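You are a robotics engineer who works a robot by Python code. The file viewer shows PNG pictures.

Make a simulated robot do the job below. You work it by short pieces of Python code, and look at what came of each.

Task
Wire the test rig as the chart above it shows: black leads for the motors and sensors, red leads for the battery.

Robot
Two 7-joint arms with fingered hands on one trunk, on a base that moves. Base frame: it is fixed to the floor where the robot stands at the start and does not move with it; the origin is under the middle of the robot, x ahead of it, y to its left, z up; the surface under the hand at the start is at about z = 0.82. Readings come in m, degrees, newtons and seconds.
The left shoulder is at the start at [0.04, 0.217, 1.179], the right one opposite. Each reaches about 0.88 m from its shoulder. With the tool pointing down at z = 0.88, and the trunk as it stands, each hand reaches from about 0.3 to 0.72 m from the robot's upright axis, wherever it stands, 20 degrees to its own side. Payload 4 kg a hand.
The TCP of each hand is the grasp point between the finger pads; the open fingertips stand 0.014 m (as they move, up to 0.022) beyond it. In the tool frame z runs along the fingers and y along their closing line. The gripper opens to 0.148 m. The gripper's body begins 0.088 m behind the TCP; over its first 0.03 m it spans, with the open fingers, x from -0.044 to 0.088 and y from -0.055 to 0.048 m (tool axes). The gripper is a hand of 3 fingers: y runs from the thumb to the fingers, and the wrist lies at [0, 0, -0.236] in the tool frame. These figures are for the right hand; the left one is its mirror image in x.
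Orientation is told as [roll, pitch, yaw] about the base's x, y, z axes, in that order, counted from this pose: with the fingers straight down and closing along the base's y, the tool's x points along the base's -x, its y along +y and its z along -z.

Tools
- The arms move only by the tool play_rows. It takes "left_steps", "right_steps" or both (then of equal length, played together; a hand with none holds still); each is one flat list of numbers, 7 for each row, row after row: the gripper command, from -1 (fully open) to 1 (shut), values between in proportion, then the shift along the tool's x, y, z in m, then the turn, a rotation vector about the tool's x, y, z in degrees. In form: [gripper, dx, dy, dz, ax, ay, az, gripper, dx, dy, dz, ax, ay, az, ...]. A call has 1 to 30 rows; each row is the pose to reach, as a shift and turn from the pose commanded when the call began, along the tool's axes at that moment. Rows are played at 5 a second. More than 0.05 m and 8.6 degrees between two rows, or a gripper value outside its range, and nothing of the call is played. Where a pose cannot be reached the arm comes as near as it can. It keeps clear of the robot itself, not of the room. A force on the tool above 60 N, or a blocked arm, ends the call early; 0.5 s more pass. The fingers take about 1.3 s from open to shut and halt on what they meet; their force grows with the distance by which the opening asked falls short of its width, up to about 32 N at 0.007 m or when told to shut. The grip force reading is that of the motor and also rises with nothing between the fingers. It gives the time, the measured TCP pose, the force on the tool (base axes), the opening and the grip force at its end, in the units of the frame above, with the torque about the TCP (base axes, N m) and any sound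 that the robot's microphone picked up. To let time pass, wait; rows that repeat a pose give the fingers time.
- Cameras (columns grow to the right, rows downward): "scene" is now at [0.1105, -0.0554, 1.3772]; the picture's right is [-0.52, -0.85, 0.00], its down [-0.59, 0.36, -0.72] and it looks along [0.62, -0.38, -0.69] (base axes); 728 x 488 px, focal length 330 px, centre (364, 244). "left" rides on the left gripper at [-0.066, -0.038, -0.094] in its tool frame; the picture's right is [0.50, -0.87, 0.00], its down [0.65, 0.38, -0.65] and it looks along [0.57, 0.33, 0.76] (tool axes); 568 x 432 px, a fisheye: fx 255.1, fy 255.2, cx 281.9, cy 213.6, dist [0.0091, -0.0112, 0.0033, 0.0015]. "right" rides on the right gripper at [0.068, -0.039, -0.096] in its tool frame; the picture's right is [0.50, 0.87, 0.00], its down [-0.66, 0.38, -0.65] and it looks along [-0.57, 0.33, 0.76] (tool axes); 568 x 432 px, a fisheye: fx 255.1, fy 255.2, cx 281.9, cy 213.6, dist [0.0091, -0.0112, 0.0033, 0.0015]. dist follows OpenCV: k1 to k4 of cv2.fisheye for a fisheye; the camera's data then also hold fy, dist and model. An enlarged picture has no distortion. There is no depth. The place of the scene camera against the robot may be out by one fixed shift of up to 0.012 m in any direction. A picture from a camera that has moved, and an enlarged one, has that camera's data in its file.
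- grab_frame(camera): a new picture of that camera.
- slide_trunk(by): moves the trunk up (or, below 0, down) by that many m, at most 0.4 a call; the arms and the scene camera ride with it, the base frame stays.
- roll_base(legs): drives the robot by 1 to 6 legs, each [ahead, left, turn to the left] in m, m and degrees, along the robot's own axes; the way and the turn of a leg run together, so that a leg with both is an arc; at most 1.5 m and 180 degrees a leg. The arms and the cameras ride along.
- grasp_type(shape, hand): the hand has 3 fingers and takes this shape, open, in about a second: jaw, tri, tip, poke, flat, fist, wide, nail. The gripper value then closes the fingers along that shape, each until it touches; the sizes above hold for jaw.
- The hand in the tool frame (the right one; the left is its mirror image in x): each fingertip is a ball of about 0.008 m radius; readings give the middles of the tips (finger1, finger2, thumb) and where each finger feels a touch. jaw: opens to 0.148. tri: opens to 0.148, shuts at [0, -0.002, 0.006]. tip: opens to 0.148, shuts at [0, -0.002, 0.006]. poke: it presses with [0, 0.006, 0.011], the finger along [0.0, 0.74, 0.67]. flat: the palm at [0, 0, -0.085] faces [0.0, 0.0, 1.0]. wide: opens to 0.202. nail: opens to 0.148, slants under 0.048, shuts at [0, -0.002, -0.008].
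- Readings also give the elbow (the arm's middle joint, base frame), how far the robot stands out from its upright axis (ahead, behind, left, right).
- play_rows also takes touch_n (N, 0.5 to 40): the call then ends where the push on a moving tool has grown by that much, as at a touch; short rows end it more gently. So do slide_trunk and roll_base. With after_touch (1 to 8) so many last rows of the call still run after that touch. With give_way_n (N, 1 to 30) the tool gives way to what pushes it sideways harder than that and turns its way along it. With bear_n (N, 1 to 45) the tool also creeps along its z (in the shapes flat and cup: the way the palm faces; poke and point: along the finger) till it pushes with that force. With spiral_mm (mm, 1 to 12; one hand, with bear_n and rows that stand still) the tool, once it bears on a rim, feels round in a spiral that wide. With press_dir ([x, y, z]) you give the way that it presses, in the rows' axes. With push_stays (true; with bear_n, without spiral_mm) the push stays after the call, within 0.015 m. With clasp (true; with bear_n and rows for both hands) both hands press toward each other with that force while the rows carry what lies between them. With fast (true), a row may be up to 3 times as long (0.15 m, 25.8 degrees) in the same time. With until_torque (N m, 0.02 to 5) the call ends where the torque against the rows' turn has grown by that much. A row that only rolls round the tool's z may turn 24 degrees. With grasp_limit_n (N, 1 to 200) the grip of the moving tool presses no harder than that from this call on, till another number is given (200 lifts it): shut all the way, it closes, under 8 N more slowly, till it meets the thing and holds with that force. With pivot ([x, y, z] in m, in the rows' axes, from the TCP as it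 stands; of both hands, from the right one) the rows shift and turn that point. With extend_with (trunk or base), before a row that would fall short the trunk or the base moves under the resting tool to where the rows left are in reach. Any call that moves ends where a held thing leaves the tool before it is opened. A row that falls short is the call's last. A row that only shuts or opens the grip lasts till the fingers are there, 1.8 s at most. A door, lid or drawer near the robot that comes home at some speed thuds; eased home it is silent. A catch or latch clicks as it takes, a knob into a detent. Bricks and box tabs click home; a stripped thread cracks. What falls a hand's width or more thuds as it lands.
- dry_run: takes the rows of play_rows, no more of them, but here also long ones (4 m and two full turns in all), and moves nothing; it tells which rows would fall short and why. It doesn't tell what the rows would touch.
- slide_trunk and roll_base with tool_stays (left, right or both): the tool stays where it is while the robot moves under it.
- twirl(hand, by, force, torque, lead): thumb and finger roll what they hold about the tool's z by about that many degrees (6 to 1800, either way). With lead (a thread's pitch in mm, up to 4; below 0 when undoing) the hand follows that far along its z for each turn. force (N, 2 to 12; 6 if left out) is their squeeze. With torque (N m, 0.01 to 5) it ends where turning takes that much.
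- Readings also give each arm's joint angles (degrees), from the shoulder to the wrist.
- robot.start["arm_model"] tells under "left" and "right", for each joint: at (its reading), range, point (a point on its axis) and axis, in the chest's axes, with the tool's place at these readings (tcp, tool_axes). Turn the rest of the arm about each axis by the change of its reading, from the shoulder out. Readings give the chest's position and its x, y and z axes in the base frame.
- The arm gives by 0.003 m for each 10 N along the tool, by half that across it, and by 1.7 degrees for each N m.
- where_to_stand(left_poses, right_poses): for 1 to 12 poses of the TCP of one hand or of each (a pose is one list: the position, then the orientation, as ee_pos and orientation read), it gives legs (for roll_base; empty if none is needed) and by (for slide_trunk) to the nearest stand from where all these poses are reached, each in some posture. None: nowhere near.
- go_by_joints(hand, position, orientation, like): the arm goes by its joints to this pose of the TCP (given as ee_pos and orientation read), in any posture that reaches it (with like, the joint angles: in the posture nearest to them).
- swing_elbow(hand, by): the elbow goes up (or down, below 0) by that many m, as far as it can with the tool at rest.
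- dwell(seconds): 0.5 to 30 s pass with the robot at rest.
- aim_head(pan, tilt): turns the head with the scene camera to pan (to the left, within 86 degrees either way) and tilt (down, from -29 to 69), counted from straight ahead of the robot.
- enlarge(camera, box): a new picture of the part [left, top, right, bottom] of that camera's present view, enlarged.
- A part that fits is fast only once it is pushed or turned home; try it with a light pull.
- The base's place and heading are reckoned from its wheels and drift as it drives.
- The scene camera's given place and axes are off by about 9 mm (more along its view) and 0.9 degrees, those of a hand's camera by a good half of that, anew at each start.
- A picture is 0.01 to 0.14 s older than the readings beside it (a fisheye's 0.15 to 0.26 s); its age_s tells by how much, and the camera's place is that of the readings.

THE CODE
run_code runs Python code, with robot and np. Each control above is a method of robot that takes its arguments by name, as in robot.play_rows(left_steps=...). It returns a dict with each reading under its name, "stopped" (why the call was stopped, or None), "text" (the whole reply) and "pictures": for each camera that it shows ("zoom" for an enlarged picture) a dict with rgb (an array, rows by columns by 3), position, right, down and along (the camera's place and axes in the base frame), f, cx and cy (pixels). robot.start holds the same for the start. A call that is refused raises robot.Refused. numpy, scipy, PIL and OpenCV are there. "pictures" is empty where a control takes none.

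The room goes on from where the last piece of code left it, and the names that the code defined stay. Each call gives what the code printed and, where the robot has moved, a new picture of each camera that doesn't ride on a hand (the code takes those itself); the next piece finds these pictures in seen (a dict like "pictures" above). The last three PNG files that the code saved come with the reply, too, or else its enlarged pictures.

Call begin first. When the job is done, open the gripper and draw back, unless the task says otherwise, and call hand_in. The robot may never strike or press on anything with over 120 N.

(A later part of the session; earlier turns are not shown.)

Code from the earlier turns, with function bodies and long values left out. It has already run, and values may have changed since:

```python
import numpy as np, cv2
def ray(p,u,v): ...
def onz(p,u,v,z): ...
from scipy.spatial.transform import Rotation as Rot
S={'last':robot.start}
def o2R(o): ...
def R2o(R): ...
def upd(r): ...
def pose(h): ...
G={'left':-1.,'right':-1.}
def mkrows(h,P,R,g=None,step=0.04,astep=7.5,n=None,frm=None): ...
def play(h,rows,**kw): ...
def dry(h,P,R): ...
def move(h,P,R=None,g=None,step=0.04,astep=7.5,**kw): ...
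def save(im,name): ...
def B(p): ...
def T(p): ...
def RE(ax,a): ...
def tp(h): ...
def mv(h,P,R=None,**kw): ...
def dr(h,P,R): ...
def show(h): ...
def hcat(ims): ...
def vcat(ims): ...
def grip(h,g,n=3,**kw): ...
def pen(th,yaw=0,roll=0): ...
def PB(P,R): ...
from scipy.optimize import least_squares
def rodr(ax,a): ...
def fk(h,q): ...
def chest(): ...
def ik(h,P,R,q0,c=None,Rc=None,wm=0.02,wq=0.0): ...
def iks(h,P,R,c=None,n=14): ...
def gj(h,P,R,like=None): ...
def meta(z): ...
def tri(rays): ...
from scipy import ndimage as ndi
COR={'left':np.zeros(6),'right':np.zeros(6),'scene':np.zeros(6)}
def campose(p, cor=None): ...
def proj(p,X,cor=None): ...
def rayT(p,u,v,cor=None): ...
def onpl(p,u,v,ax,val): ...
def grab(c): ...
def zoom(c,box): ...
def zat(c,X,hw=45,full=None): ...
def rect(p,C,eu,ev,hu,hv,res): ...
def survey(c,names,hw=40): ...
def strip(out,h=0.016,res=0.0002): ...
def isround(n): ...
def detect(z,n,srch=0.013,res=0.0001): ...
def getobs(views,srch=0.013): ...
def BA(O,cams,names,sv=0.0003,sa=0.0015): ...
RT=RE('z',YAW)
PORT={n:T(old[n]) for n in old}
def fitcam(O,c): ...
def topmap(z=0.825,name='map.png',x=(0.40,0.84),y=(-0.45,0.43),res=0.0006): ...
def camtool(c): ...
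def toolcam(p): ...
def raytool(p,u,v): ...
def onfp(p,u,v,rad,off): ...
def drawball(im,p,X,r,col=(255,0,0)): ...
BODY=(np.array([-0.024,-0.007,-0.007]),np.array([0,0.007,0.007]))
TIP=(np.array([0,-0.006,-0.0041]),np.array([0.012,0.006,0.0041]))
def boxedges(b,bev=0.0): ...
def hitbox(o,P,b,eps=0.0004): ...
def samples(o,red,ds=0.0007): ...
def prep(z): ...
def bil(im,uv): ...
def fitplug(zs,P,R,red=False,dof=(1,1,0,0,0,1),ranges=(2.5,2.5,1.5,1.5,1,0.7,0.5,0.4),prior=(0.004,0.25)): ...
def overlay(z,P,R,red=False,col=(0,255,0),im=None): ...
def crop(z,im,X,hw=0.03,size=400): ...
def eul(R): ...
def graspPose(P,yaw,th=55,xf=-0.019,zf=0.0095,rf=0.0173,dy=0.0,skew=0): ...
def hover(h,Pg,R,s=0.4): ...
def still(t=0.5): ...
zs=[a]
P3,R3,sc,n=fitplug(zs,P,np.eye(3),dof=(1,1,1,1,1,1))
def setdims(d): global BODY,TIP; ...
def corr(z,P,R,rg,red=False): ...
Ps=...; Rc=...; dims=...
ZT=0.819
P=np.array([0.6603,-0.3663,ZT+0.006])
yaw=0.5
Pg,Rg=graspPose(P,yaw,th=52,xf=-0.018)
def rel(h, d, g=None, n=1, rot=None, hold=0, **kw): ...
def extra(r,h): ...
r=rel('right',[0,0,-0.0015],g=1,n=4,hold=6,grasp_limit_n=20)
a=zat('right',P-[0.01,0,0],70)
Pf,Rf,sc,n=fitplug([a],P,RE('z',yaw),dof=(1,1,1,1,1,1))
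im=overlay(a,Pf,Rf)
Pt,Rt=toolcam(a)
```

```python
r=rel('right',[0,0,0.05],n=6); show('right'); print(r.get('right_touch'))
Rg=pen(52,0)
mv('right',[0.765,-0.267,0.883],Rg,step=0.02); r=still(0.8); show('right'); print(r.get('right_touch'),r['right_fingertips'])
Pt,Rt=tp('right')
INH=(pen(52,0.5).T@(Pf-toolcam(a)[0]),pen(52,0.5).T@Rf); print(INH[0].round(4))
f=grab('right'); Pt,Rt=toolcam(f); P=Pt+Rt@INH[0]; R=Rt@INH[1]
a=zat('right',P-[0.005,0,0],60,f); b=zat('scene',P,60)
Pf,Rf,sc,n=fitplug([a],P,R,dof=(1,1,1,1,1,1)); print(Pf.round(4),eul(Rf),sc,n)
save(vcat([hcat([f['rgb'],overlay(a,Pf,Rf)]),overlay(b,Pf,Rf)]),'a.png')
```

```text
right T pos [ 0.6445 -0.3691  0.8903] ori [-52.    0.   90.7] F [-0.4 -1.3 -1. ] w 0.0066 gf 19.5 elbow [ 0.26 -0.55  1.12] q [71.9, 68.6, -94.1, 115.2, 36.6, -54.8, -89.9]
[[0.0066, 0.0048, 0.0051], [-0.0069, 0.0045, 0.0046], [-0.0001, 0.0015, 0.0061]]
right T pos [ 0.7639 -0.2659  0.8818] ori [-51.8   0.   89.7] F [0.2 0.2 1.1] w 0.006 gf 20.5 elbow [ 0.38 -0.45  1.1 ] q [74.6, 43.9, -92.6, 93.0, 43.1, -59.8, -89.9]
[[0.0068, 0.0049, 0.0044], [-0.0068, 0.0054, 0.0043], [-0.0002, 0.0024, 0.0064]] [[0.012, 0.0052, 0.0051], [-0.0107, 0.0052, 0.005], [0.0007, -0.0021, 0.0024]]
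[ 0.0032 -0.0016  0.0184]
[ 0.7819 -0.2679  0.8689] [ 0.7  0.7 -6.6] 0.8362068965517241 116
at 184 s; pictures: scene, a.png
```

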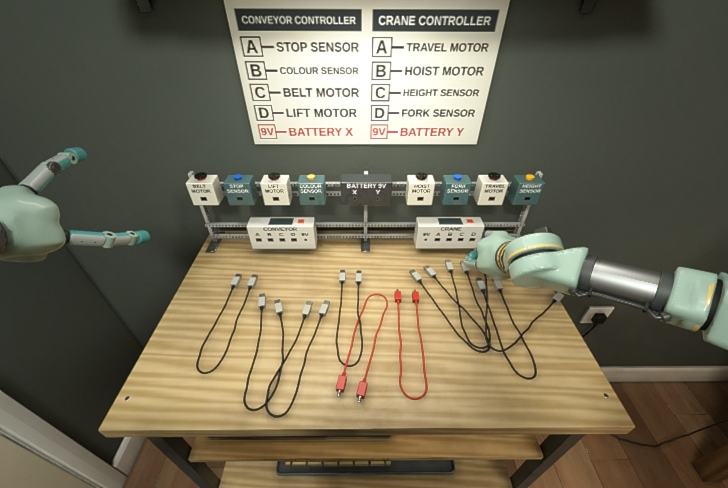

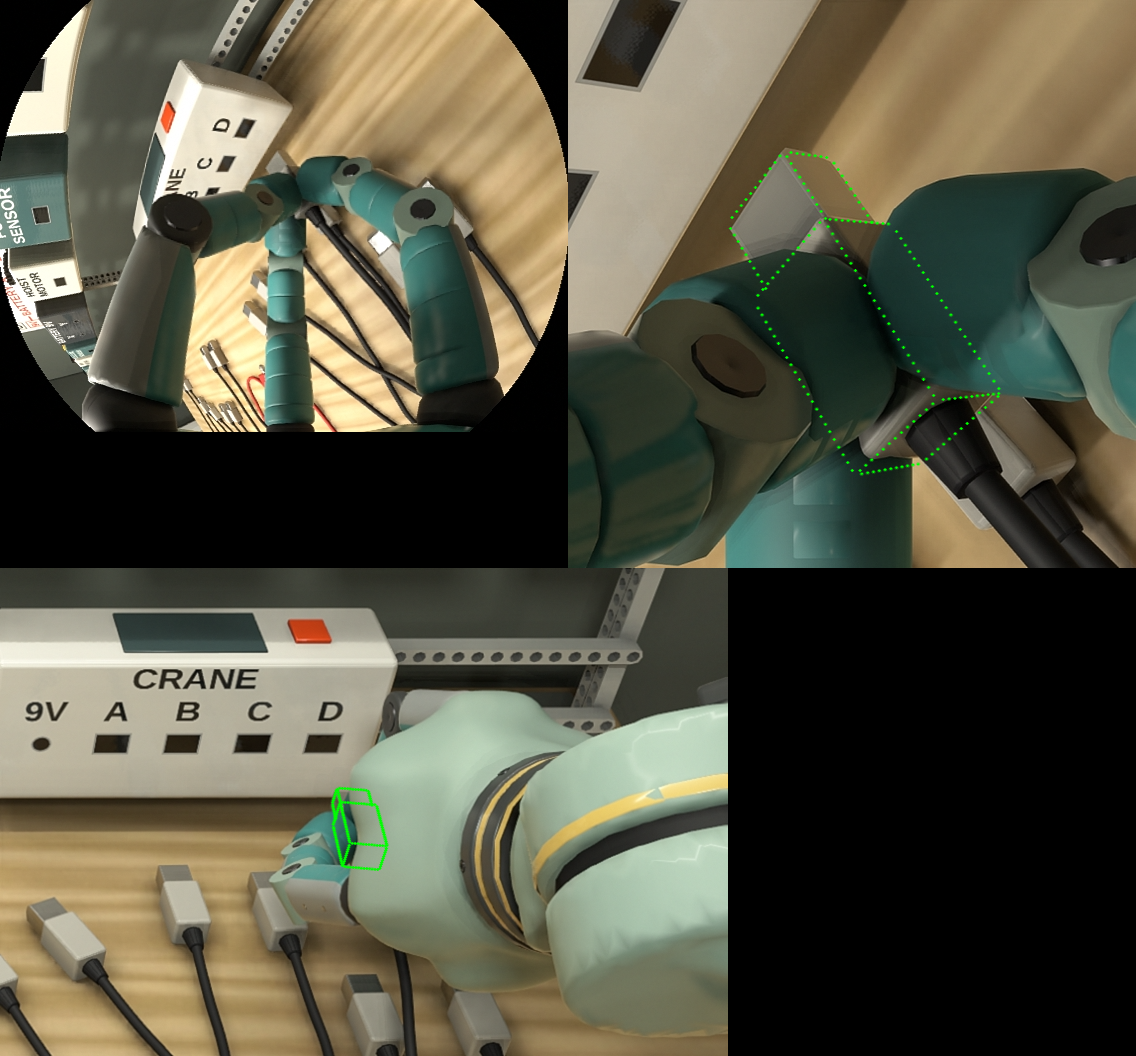

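```python
grip('left',0.9,6)
RL=pen(65,-65); PL=np.array([0.72,-0.06,0.93])
print(dr('left',[0.66,0.2,1.02],pen(65,-20)))
mv('left',[0.66,0.2,1.02],pen(65,-20))
d=dr('left',PL,RL); print(d)
if 'every row' in d:
    mv('left',PL,RL); still(0.8); show('left')
    f=grab('left'); b=zat('left',Pf,45,f); a=zat('right',Pf,60)
    save(hcat([f['rgb'],overlay(b,Pf,Rf)]),'a.png')
```

```text
every row is in reach
left fingertips at the last pose, as now bent (base frame): [[0.697, -0.043, 1.014], [0.684, -0.058, 1.014], [0.695, -0.055, 1.029]]
every row is in reach
left fingertips at the last pose, as now bent (base frame): [[0.661, -0.316, 0.923], [0.641, -0.317, 0.923], [0.652, -0.323, 0.937]]
left T pos [ 0.7196 -0.0595  0.9313] ori [-64.8   0.   24.9] F [-0.3  0.4  0.2] w 0.0068 gf 0.0 elbow [0.46 0.32 1.17] q [91.5, 21.8, -120.7, 80.0, 33.8, 9.7, -125.2]
at 194 s; pictures: scene, a.png
```

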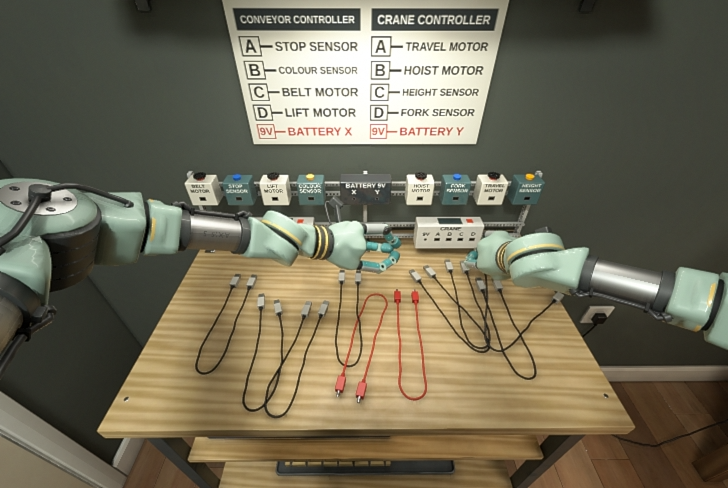

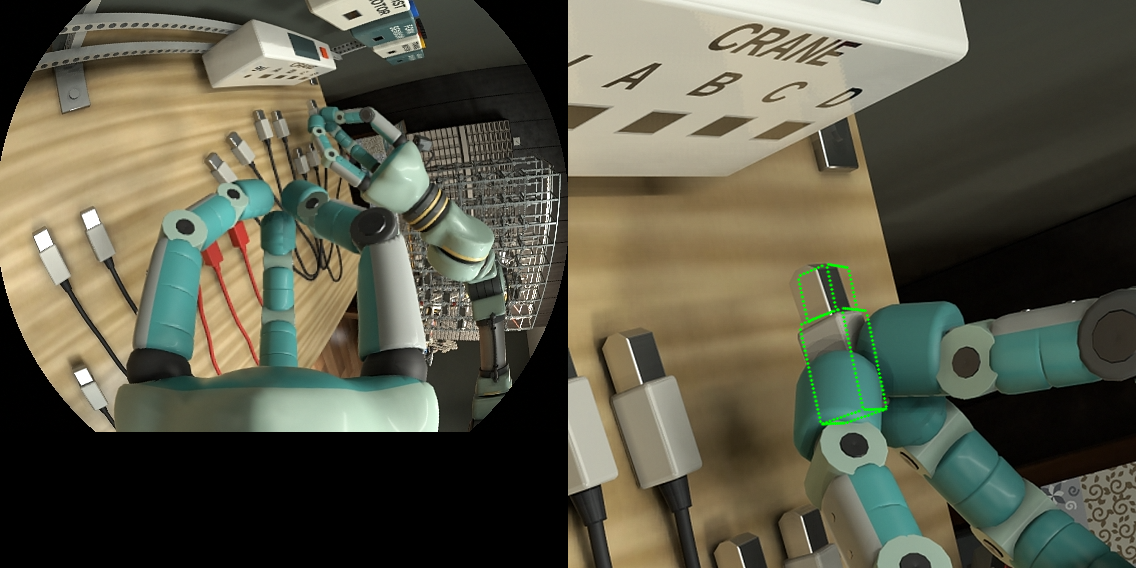

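```python
def campose(p,cor=None):
    c=COR[p['cam']]+p.get('dc',0) if cor is None else cor
    if 'Rn' not in p:
        U,_,V=np.linalg.svd(RT.T@np.array([p['right'],p['down'],p['along']]).T); p['Rn']=U@V
    R=p['Rn']
    return T(p['position'])+R@c[:3],R@Rot.from_rotvec(c[3:]).as_matrix()
USED=set()
def localize(c,near,f=None,k=5,verbose=False):
    f=grab(c) if f is None else f
    O=[]
    for n in sorted(PORT,key=lambda n:np.linalg.norm(PORT[n]-near))[:12]:
        if n in USED: continue
        u,v=proj(f,PORT[n])
        if not(15<u<553 and 12<v<420) or np.hypot(u-282,v-214)>275: continue
        z=zat(c,PORT[n],40,f); P,s=detect(z,n,0.003)
        if s>0.55 and np.linalg.norm(P-PORT[n])<0.0028: O.append((n,z,proj(z,P)))
        if len(O)>=k: break
    if not O: return np.zeros(6),[]
    fn=lambda x: np.concatenate([(proj(z,PORT[n],COR[c]+x)-uv)/z['f']/0.0008 for n,z,uv in O]+[x/np.array([.0006]*3+[.001]*3)])
    s=least_squares(fn,np.zeros(6),loss='soft_l1',x_scale=0.001)
    if verbose: print(c,[o[0] for o in O],(s.x*1000).round(1),np.abs(s.fun[:-6]).max().round(1))
    return s.x,O
def look(c,X,hw,loc=True,verbose=False):
    f=grab(c); z=zat(c,X,hw,f)
    if loc and z is not None: z['dc']=localize(c,X,f,verbose=verbose)[0]
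    return z
a=look('right',Pf,55,verbose=True); b=look('left',Pf,30,verbose=True)
P1,R1,sc,n=fitplug([a,b],Pf,np.eye(3),dof=(1,1,1,1,1,1)); print(P1.round(4),eul(R1),sc,n)
save(hcat([overlay(a,P1,R1),overlay(b,P1,R1)]),'a.png'); save(hcat([a['rgb'],b['rgb']]),'b.png')
```

```text
right ['kD', 'kC', 'fork', 'hoist', 'bY'] [ 0.4 -0.2  0.7 -0.5 -0.3  0.1] 0.5
left ['travel', 'fork', 'height', 'hoist'] [ 0.1 -0.3 -0.6 -0.3 -0.3  0.2] 0.4
[ 0.7823 -0.2699  0.8667] [ 1.   4.1 -0.1] 0.9173228346456693 254
at 194 s; pictures: a.png, b.png
```

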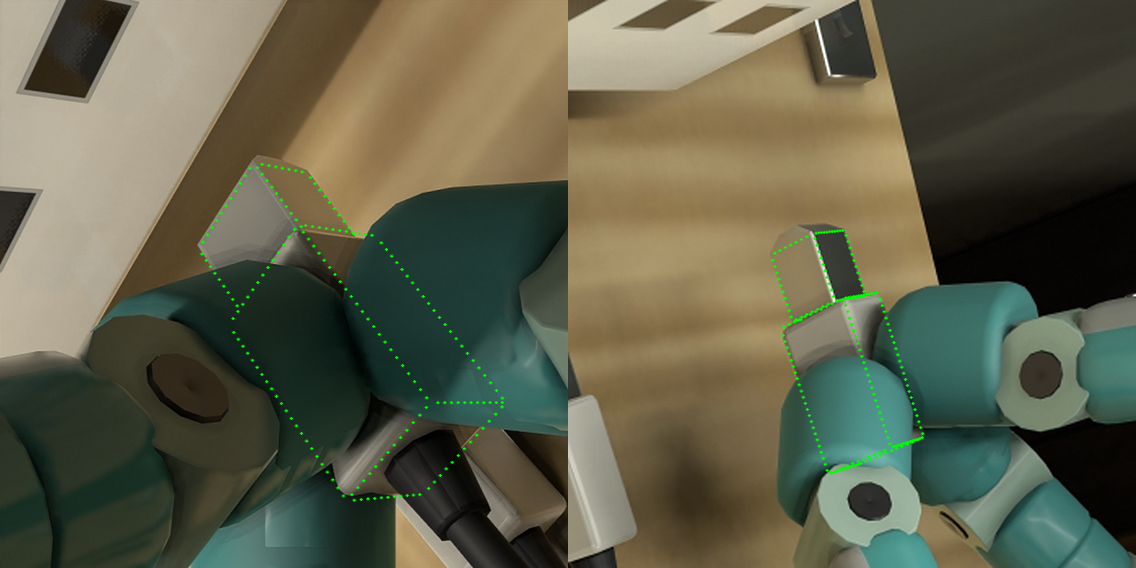

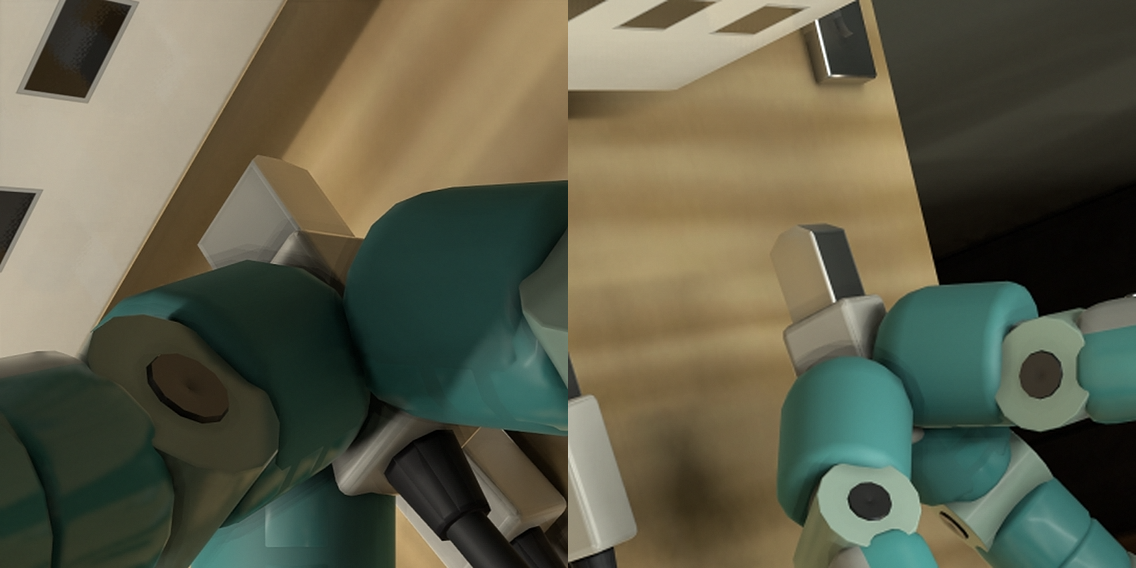

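```python
def plugmove(h,P1,R1,Pd,Rd=None,step=0.015,hold=3,**kw):
    Rd=np.eye(3) if Rd is None else Rd
    Pt,Rt=toolcam(grab(h)); D=Rd@R1.T
    d=D@(Pt-P1)+Pd-Pt; rv=Rot.from_matrix(D).as_rotvec(degrees=True)
    n=int(max(1,np.ceil(np.linalg.norm(d)/step),np.ceil(np.linalg.norm(rv)/5)))
    return rel(h,d,n=n,rot=rv,hold=hold,**kw)
OTH={'left':'right','right':'left'}
def look2(h,P,R,red=False,name='a.png',two=True,ranges=(2,1.5,1,0.7,0.5,0.4),prior=(0.004,0.2)):
    zs=[look(h,P,55)]
    if two:
        f=grab(OTH[h]); dist=np.linalg.norm(campose(f)[0]-P); zs.append(look(OTH[h],P,float(np.clip(9/dist,25,55))))
    zs=[z for z in zs if z is not None]
    P1,R1,sc,n=fitplug(zs,P,R,red,dof=(1,1,1,1,1,1),ranges=ranges,prior=prior); print('plug',P1.round(4),eul(R1),round(sc,2),n)
    if name: save(hcat([overlay(z,P1,R1,red) for z in zs]),name)
    S['zs']=zs
    return P1,R1
Pd=PORT['kD']-[0.0165,0,0]
plugmove('right',P1,R1,Pd); show('right')
P1,R1=look2('right',Pd,np.eye(3)); print((P1-PORT['kD']).round(4))
```

```text
right T pos [ 0.7889 -0.2641  0.8841] ori [-56.2   1.   89.9] F [ 0.   0.4 -0.9] w 0.0053 gf 20.4 elbow [ 0.39 -0.44  1.09] q [73.0, 41.3, -91.4, 88.7, 36.2, -57.3, -88.9]
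plug [ 0.8086 -0.2663  0.8696] [ 0.  -0.5  0. ] 0.94 231
[-0.0162  0.0006  0.0006]
at 196 s; pictures: scene, a.png
```

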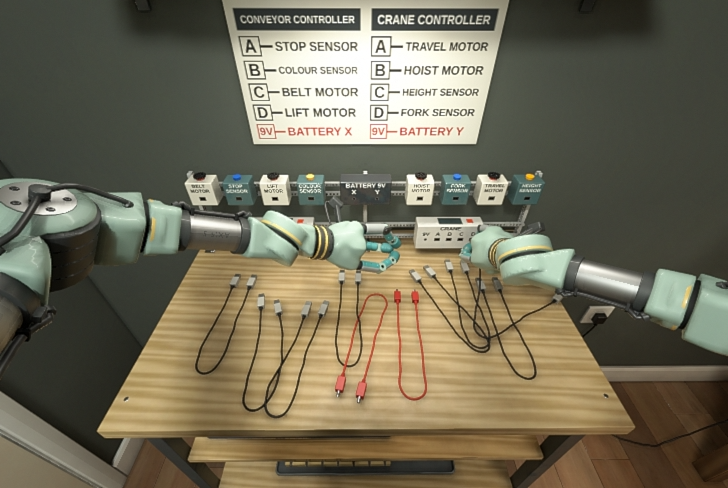

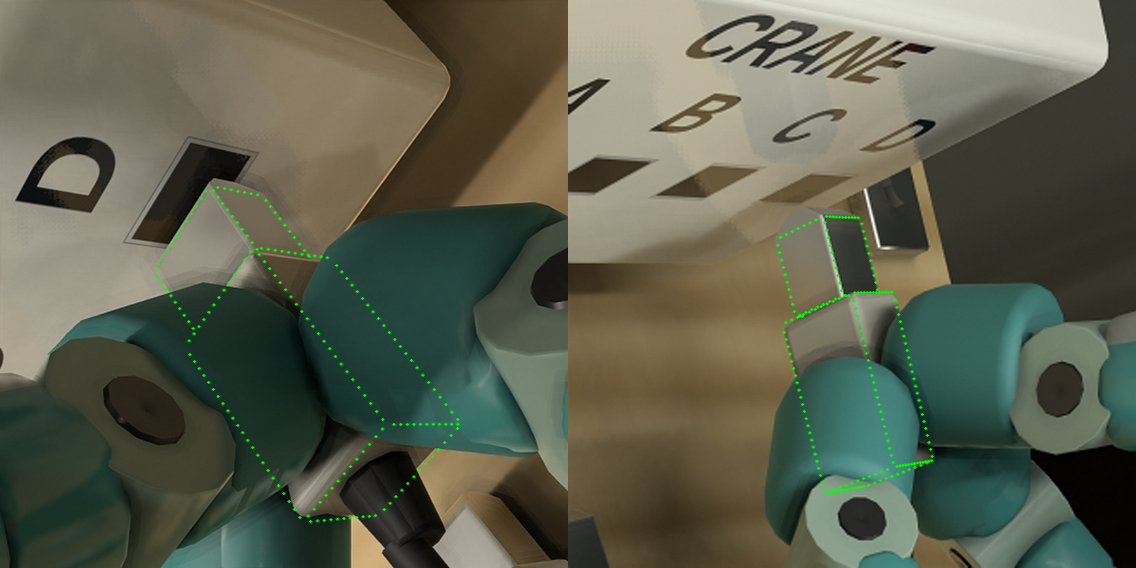

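```python
def MF(r,h): return T(r.get(h+'_mean force',r[h+'_contact_force']))
def snd(r): return {k:v for k,v in r.items() if 'sound' in k or 'hear' in k or 'micro' in k}
def feed(h,n,ds=0.001,fmax=8,d=(1,0,0)):
    for i in range(n):
        r=rel(h,np.array(d)*ds,hold=3); F=MF(r,h)
        print(i+1,toolcam(grab(h))[0].round(4),F.round(1),r[h+'_width'],snd(r))
        if np.linalg.norm(F)>fmax or r['stopped']: break
    return r
rel('right',[0,-0.0005,-0.0005],hold=3)
r=feed('right',11)
print(r['text'][-700:])
P1,R1=look2('right',P1+[toolcam(grab('right'))[0][0]-toolcam(S['zs'][0])[0][0],-0.0005,-0.0005],R1); print((P1-PORT['kD']).round(4))
```

```text
1 [ 0.79   -0.2643  0.8838] [ 0.  -0.2 -0.1] 0.0053 {}
2 [ 0.7912 -0.2626  0.8846] [-0.2  0.2 -0.1] 0.0053 {}
3 [ 0.7932 -0.2641  0.883 ] [-0. -0. -0.] 0.0053 {}
4 [ 0.7933 -0.2638  0.8838] [ 0.  -0.2 -0.4] 0.0053 {}
5 [ 0.7934 -0.2636  0.8839] [-0.3 -0.2  0.1] 0.0053 {}
6 [ 0.7948 -0.2648  0.8832] [-0.9 -0.7 -0.2] 0.0053 {}
7 [ 0.7952 -0.2638  0.8841] [-1.5 -0.4 -0.5] 0.0054 {}
8 [ 0.7963 -0.264   0.8849] [-1.7 -0.5  0. ] 0.0057 {}
9 [ 0.7967 -0.2639  0.8852] [-2.9 -0.6 -0.6] 0.0056 {}
10 [ 0.7976 -0.2641  0.8836] [-4.  -0.6  0.2] 0.0057 {}
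11 [ 0.7993 -0.2636  0.8845] [-4.1 -0.9 -0.2] 0.0057 {}
57
right_finger_force: 20.4
right_shape: jaw
right_fingertips: [[0.0123, 0.0063, 0.0046], [-0.0107, 0.0052, 0.005], [-0.0003, -0.0029, 0.0029]]
right_touch: [[0.0067, 0.0059, 0.0051], [-0.0068, 0.0054, 0.0044], [-0.0001, 0.0021, 0.0055]]
right_joint angles: [73.6, 40.0, -91.7, 85.5, 36.9, -55.4, -90.7]
right_elbow: [0.2126, -0.5454, 1.0876]
right joints allow a turn about the tool's z of: [340.0, -130.0]
trunk travel left (down, up): [-0.344, 0.162]
robot x, y, heading: [0.0658, -0.0255, -21.9]
stands out: [0.747, 0.276, 0.407, 0.498]
chest position: [0.0716, -0.028, 1.1729]
chest axes: [[0.9284, -0.3716, -0.0049], [0.3716, 0.9284, 0.0008], [0.0043, -0.0026, 1.0]]
head pan, tilt: [0.0, 39.9]
plug [ 0.8172 -0.2661  0.8698] [ 0.3  3.9 -3.5] 0.92 211
[-0.0076  0.0008  0.0008]
at 207 s; pictures: scene, a.png
```

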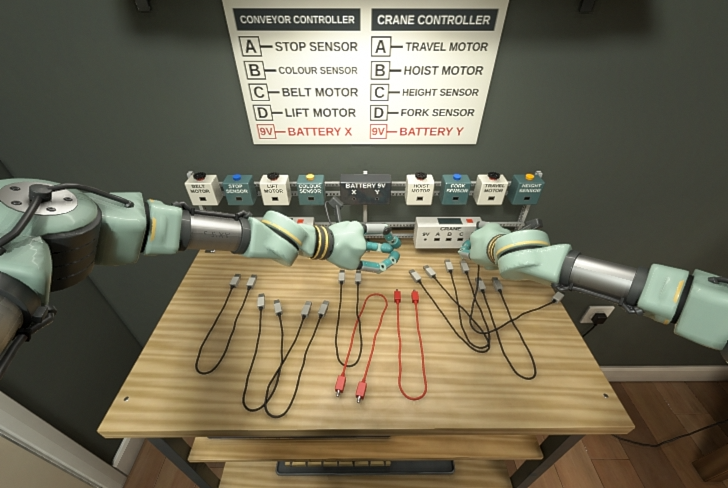

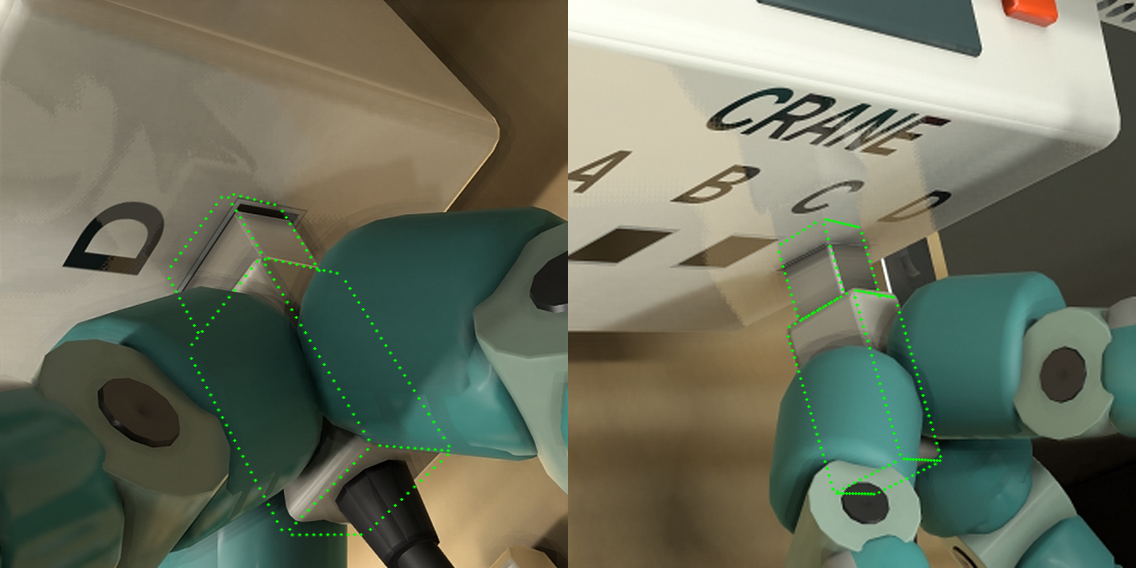

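```python
_samples=samples
CLIP={}
def samples(o,red,ds=0.0007):
    S_,D=_samples(o,red,ds)
    if 'x' in CLIP:
        m=S_[:,0]<CLIP['x']; S_,D=S_[m],D[m]
    return S_,D
r=feed('right',5,ds=0.0007,d=(-1,0,0))
CLIP['x']=0.006
P1,R1=look2('right',PORT['kD']-[0.008,0,0],np.eye(3)); print((P1-PORT['kD']).round(4))
```

```text
1 [ 0.7993 -0.2636  0.8846] [-2.3 -0.8 -1. ] 0.0056 {}
2 [ 0.799  -0.2637  0.8846] [-0.5 -1.1 -1.3] 0.0056 {}
3 [ 0.799  -0.2636  0.8844] [ 0.9 -1.  -1. ] 0.0056 {}
4 [ 0.7993 -0.2653  0.8833] [ 3.  -0.6 -1.6] 0.0056 {}
5 [ 0.7988 -0.2653  0.8832] [ 2.8 -0.9 -1.3] 0.0059 {}
plug [ 0.8173 -0.2667  0.8699] [-5.2 -0.  -3.1] 0.93 148
[-0.0075  0.0002  0.0009]
at 212 s; pictures: scene, a.png
```

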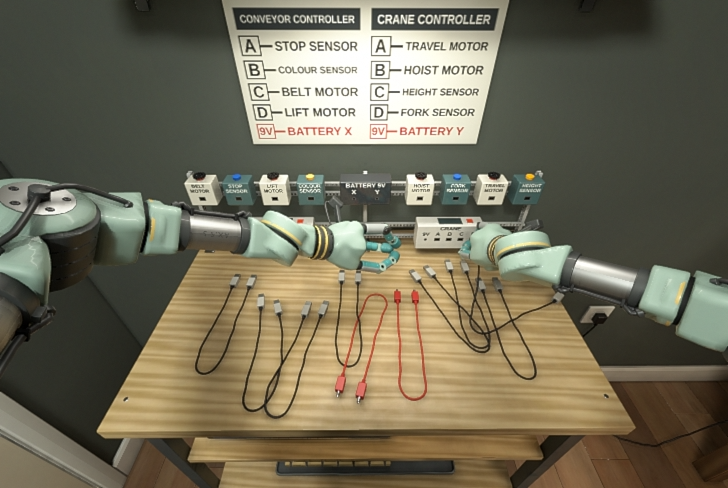

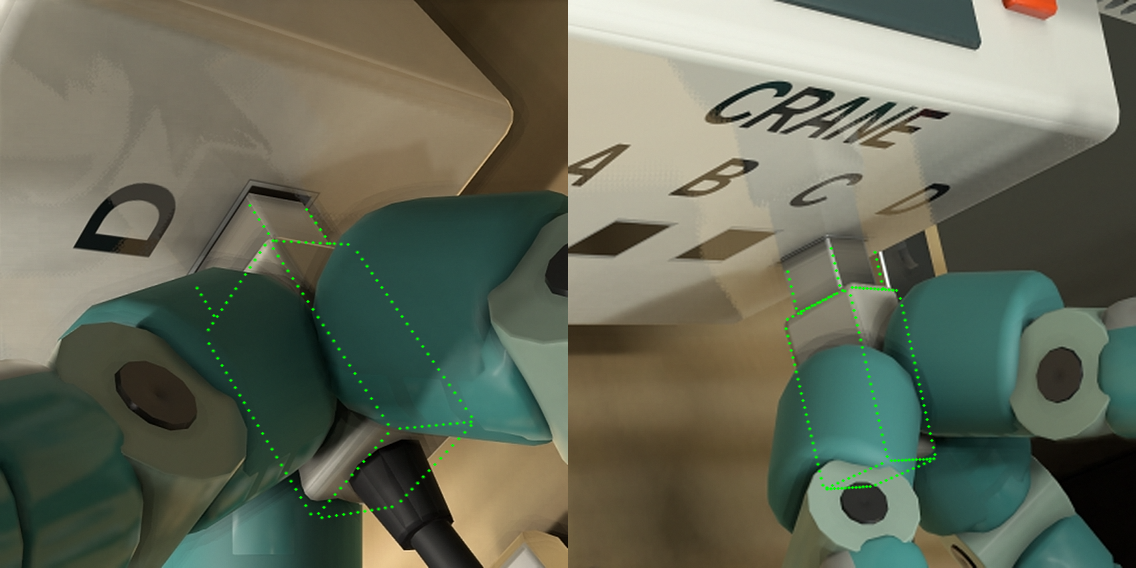

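```python
r=feed('right',3,ds=0.0008)
r=rel('right',[0,0,0],g=0.76,n=1,hold=4); print(MF(r,'right').round(1),r['right_width'],r['right_fingertips'],r.get('right_touch'))
r=rel('right',[-0.017,0,0],n=4,hold=3); print(MF(r,'right').round(1),r.get('right_touch'))
P1,R1=look2('right',PORT['kD']-[0.0075,0,0],np.eye(3)); print((P1-PORT['kD']).round(4)); show('right')
```

```text
1 [ 0.7987 -0.2653  0.883 ] [ 2.2 -0.6 -1. ] 0.006 {}
2 [ 0.7989 -0.2652  0.883 ] [-0.1 -0.7 -0.5] 0.0063 {}
3 [ 0.7993 -0.2652  0.8834] [-2.5 -0.7 -0.3] 0.0053 {}
[-1.  -0.3  0.1] 0.0168 [[0.0149, 0.0082, 0.0053], [-0.0154, 0.0093, 0.0065], [-0.0002, -0.0157, 0.006]] None
[-0.3 -0.1  0.1] None
plug [ 0.8175 -0.2661  0.8694] [-1.9  1.1 -0.5] 0.88 360
[-0.0073  0.0008  0.0004]
right T pos [ 0.7815 -0.2632  0.8831] ori [-56.1   1.   89.6] F [-0.3 -0.  -0.5] w 0.0167 gf 0.1 elbow [ 0.38 -0.44  1.09] q [72.7, 42.0, -91.2, 90.3, 35.9, -58.3, -88.2]
at 219 s; pictures: scene, a.png
```

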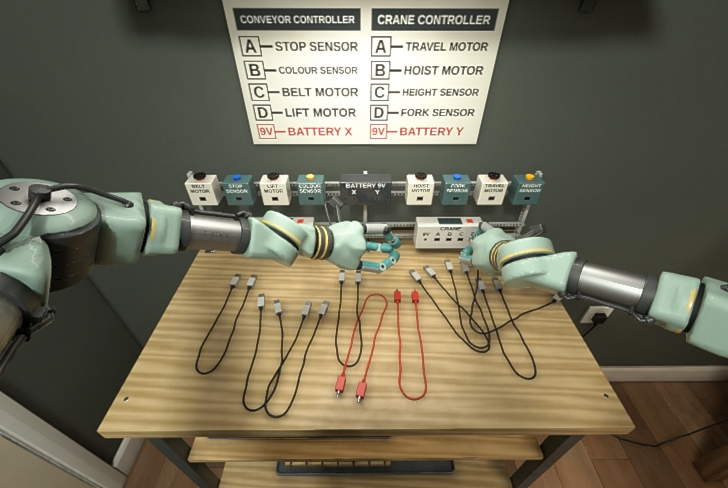

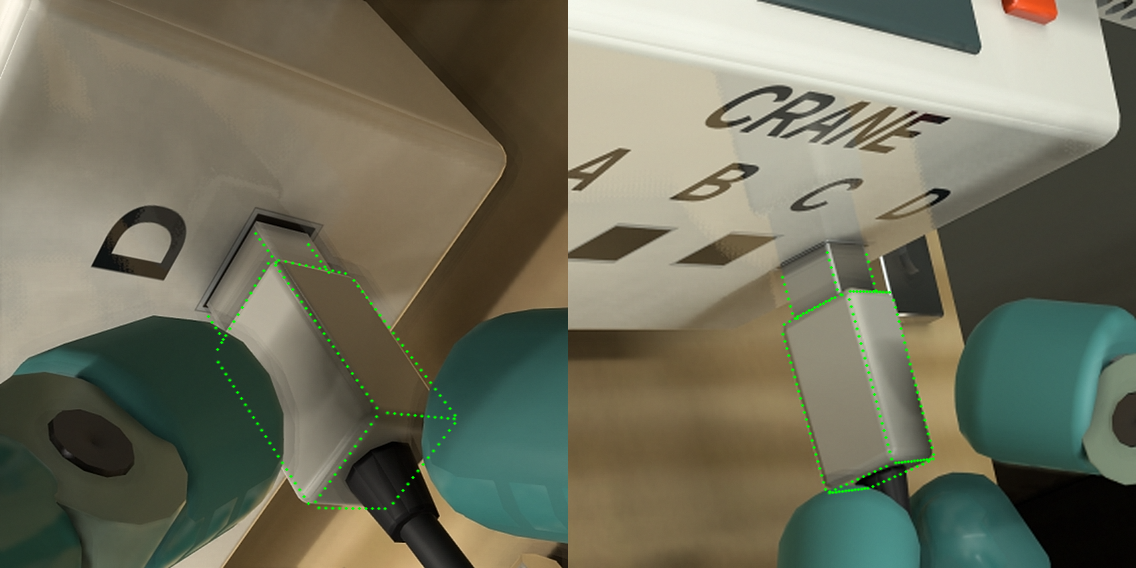

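```python
DEL={'right':np.array([0.0026,0.0009,0.0043]),'left':np.zeros(3)}
def balls(z,h,im=None):
    im=z['rgb'].copy() if im is None else im
    Pt,Rt=toolcam(grab(h))
    for t_ in S['last'][h+'_fingertips']: drawball(im,z,Pt+Rt@(np.array(t_)+DEL[h]),0.008)
    return im
r=rel('right',[-0.005,0,-0.004],n=2,hold=2)
r=rel('right',[0,0,0],g=1,hold=5,grasp_limit_n=12); print(MF(r,'right').round(1),r['right_width'],r['right_finger_force'],r['right_fingertips'],r.get('right_touch'))
P1,R1=look2('right',P1,R1); print((P1-PORT['kD']).round(4))
save(hcat([balls(z,'right') for z in S['zs']]),'a.png')
```

```text
[-1.5  0.2 -0. ] 0.0001 5.0 [[0.0067, 0.0045, 0.0091], [-0.0067, 0.003, 0.0095], [-0.0002, -0.003, 0.0067]] None
plug [ 0.8186 -0.2667  0.8687] [-0.4  0.1 -1. ] 0.97 361
[-0.0062  0.0002 -0.0003]
at 221 s; pictures: scene, a.png
```

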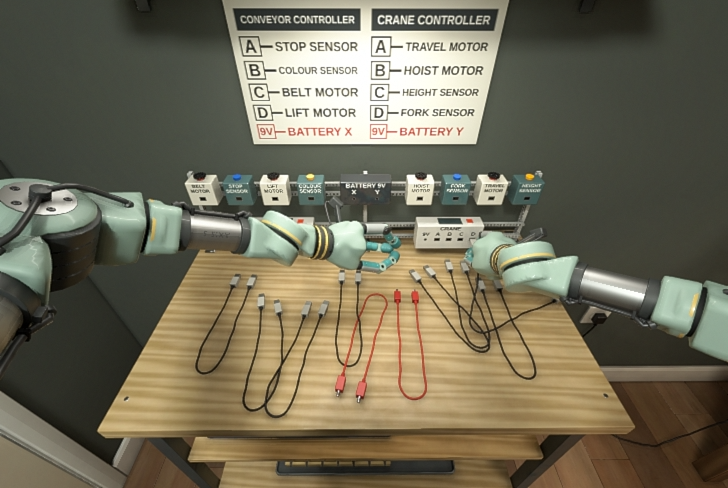

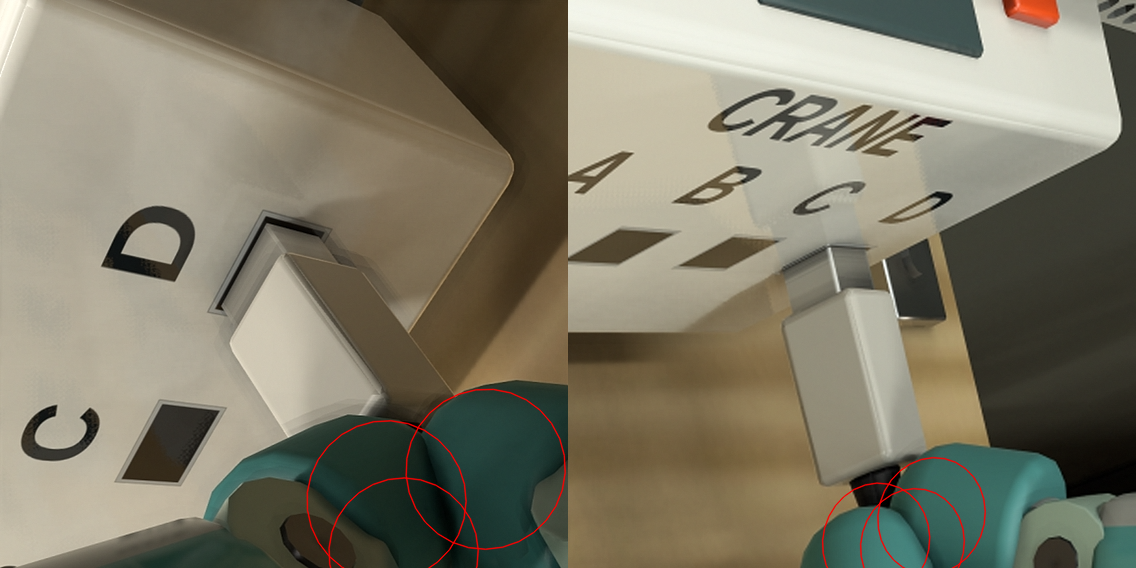

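```python
def feed(h,n,ds=0.001,fmax=8,d=(1,0,0),quiet=False):
    log=[]
    for i in range(n):
        r=rel(h,np.array(d)*ds,hold=3); F=MF(r,h); ex={k:v for k,v in r.items() if k not in robot.start and not k.startswith(('left','right'))}
        if not quiet: print(i+1,toolcam(grab(h))[0].round(4),F.round(1),r[h+'_width'],r[h+'_finger_force'],ex,r.get(h+'_touch'))
        if np.linalg.norm(F)>fmax or r['stopped'] or ex: break
    return r
r=feed('right',14,fmax=14)
CLIP['x']=0.0
P1,R1=look2('right',PORT['kD']-[0.002,0,0],np.eye(3)); print((P1-PORT['kD']).round(4))
save(hcat([z['rgb'] for z in S['zs']]),'b.png')
```

```text
1 [ 0.7772 -0.2648  0.879 ] [-4.2  0.4 -0.2] 0.0001 4.8 {} None
2 [ 0.7782 -0.2648  0.8789] [-5.3  0.3  0.2] 0.0001 5.3 {} None
3 [ 0.7777 -0.2627  0.8802] [-6.6  0.2 -0.1] 0.0001 4.7 {} None
4 [ 0.7799 -0.2635  0.8792] [-7.1  0.5 -0.2] 0.0001 4.8 {} None
5 [ 0.78   -0.2645  0.8805] [-8.6  0.5  0.3] 0.0001 4.9 {} [[0.0048, 0.002, 0.0113], None, None]
6 [ 0.7794 -0.2636  0.8805] [-9.3  0.3  0.2] 0.0001 5.4 {} [[0.0041, 0.0019, 0.011], None, None]
7 [ 0.781  -0.2635  0.8801] [-6.1  0.2 -0.1] 0.0001 5.2 {'heard': 'snap'} None
plug [ 0.8237 -0.2669  0.8689] [-2.8  0.1 -2. ] 0.94 301
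[-0.0011  0.     -0.0001]
at 228 s; pictures: scene, a.png, b.png
```

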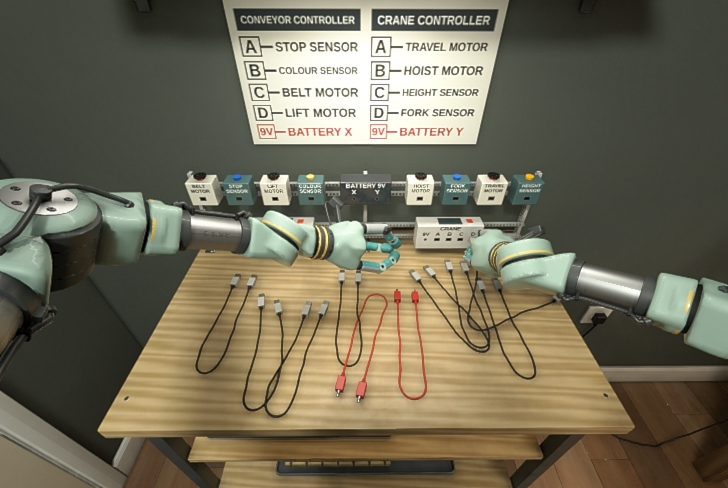

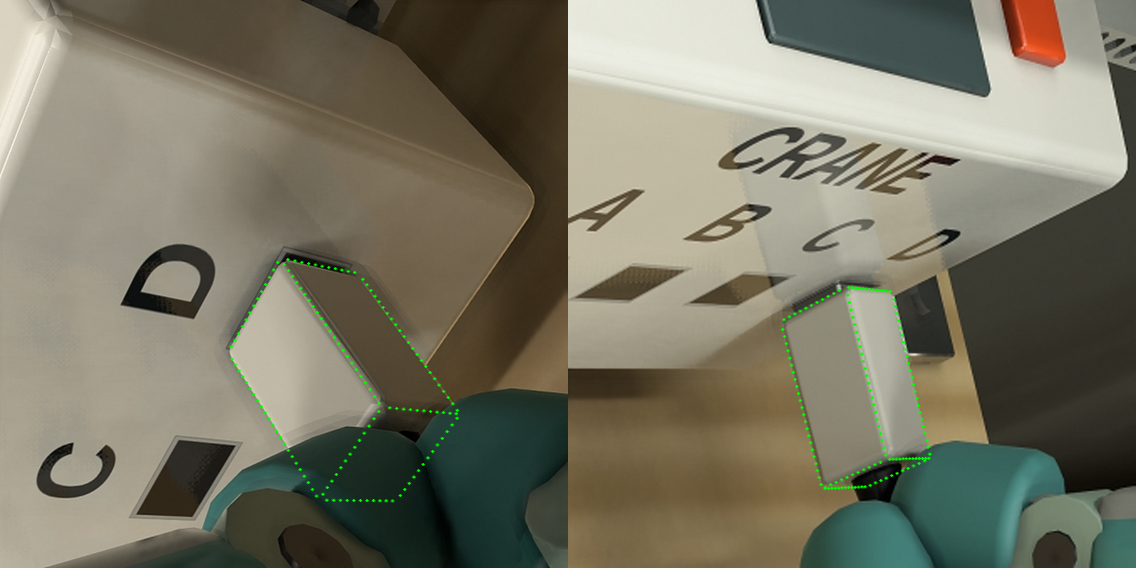

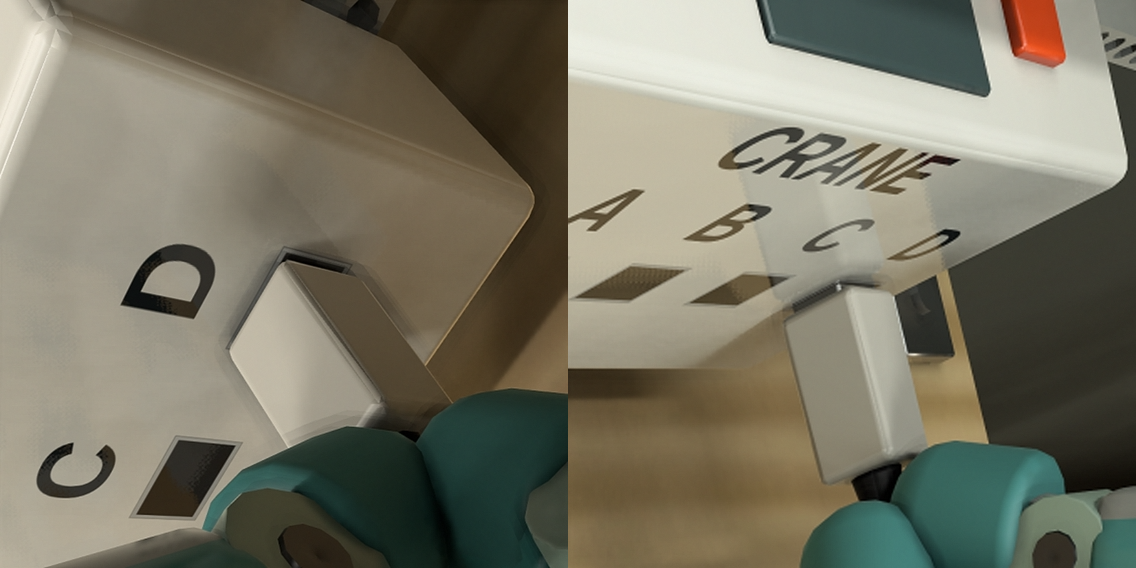

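```python
r=feed('right',5,fmax=12)
P1,R1=look2('right',PORT['kD']-[0.001,0,0],np.eye(3),name=None); print((P1-PORT['kD']).round(4))
for i in range(10):
    r=rel('right',[-0.001,0,0],hold=3); F=MF(r,'right'); print(F.round(1),r.get('heard'))
    if F[0]>3.5: break
P1,R1=look2('right',PORT['kD']-[0.001,0,0],np.eye(3),name=None); print((P1-PORT['kD']).round(4))
r=rel('right',[0.0015,0,0],g=0.76,hold=4)
r=rel('right',[-0.01,0,0.04],n=5,hold=2); show('right')
USED.add('kD')
P1,R1=look2('right',PORT['kD']-[0.001,0,0],np.eye(3)); print((P1-PORT['kD']).round(4))
```

```text
1 [ 0.7825 -0.2644  0.8807] [-7.   0.2 -0.1] 0.0001 4.8 {} [[0.0039, 0.0019, 0.0106], None, None]
2 [ 0.7841 -0.2644  0.88  ] [-6.9  0.   0.1] 0.0001 5.1 {} [[0.0042, 0.0026, 0.0104], None, None]
3 [ 0.7843 -0.2645  0.88  ] [-7.8 -0.2  0.2] 0.0001 4.9 {} [[0.003, 0.0027, 0.011], None, None]
4 [ 0.7834 -0.2642  0.8807] [-9.6 -0.2  0.5] 0.0001 5.5 {} [[0.0035, 0.0027, 0.0124], None, None]
5 [ 0.7839 -0.2644  0.8808] [-12.    0.    0.9] 0.0001 5.1 {} [[0.0038, 0.0017, 0.0124], None, None]
plug [ 0.825  -0.2669  0.8689] [-1.5 -0.6 -0.4] 0.96 289
[ 0.0002 -0.     -0.0001]
[-11.8  -0.5   0.6] None
[-9.6  0.1 -0.1] None
[-7.1 -0.1 -0.4] None
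[-4.8 -0.1  0.1] None
[-4.1  0.1 -0.1] None
[-2.6 -0.3  0. ] None
[-1.9 -0.5 -0.1] None
[ 0.8 -0.8  0.1] None
[ 1.5 -1.2 -0.2] None
[ 3.6 -0.5  0. ] None
plug [ 0.825  -0.267   0.8691] [-2.7  0.1 -0.8] 0.96 335
[ 0.0002 -0.0001  0.0001]
right T pos [ 0.7708 -0.2638  0.9213] ori [-56.3   1.   89.8] F [-0.3  0.1  0.4] w 0.0175 gf 0.0 elbow [ 0.38 -0.46  1.11] q [77.2, 44.6, -92.4, 96.4, 41.0, -63.0, -87.2]
plug [ 0.8248 -0.2668  0.8688] [-2.9 -0.  -0.6] 0.96 319
[ 0.      0.0001 -0.0002]
at 244 s; pictures: scene, a.png
```

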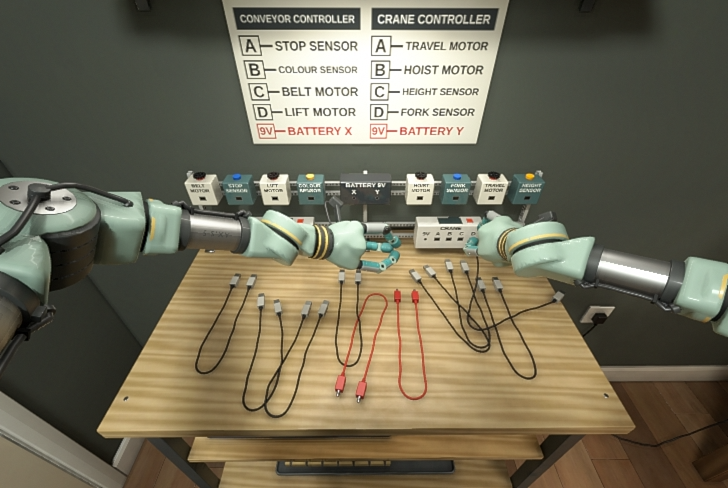

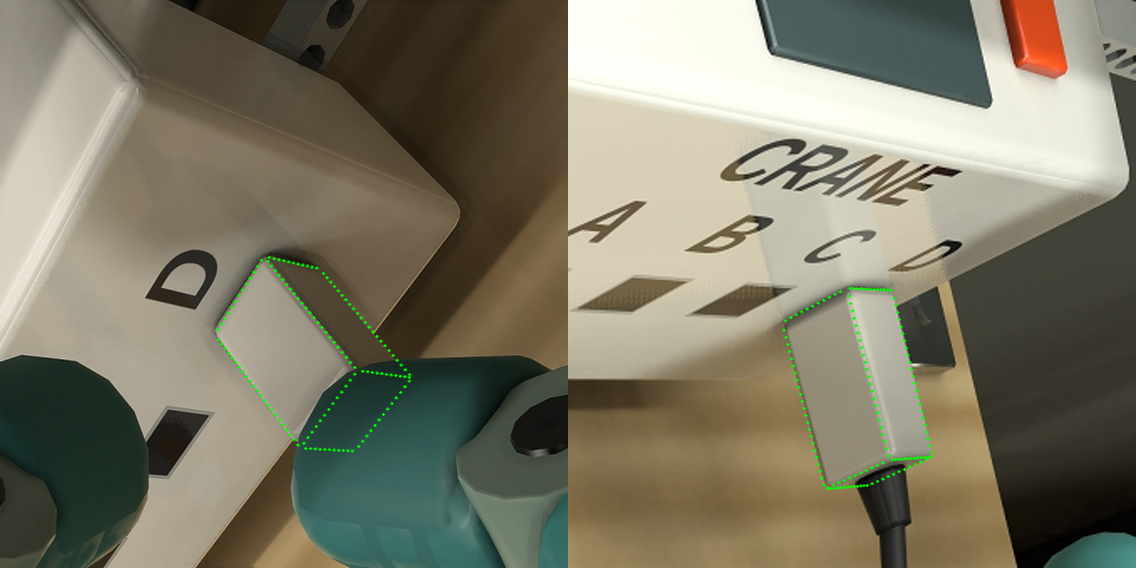

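```python
CLIP.clear()
mv('right',[0.70,-0.30,1.0],pen(56)); mv('right',[0.66,-0.44,1.08],pen(60))
mv('left',[0.70,0.05,1.02],pen(65,-45)); mv('left',[0.66,0.25,1.08],pen(65,-20)); still()
_=topmap()
```

```text
at 252 s; pictures: scene, map.png
```

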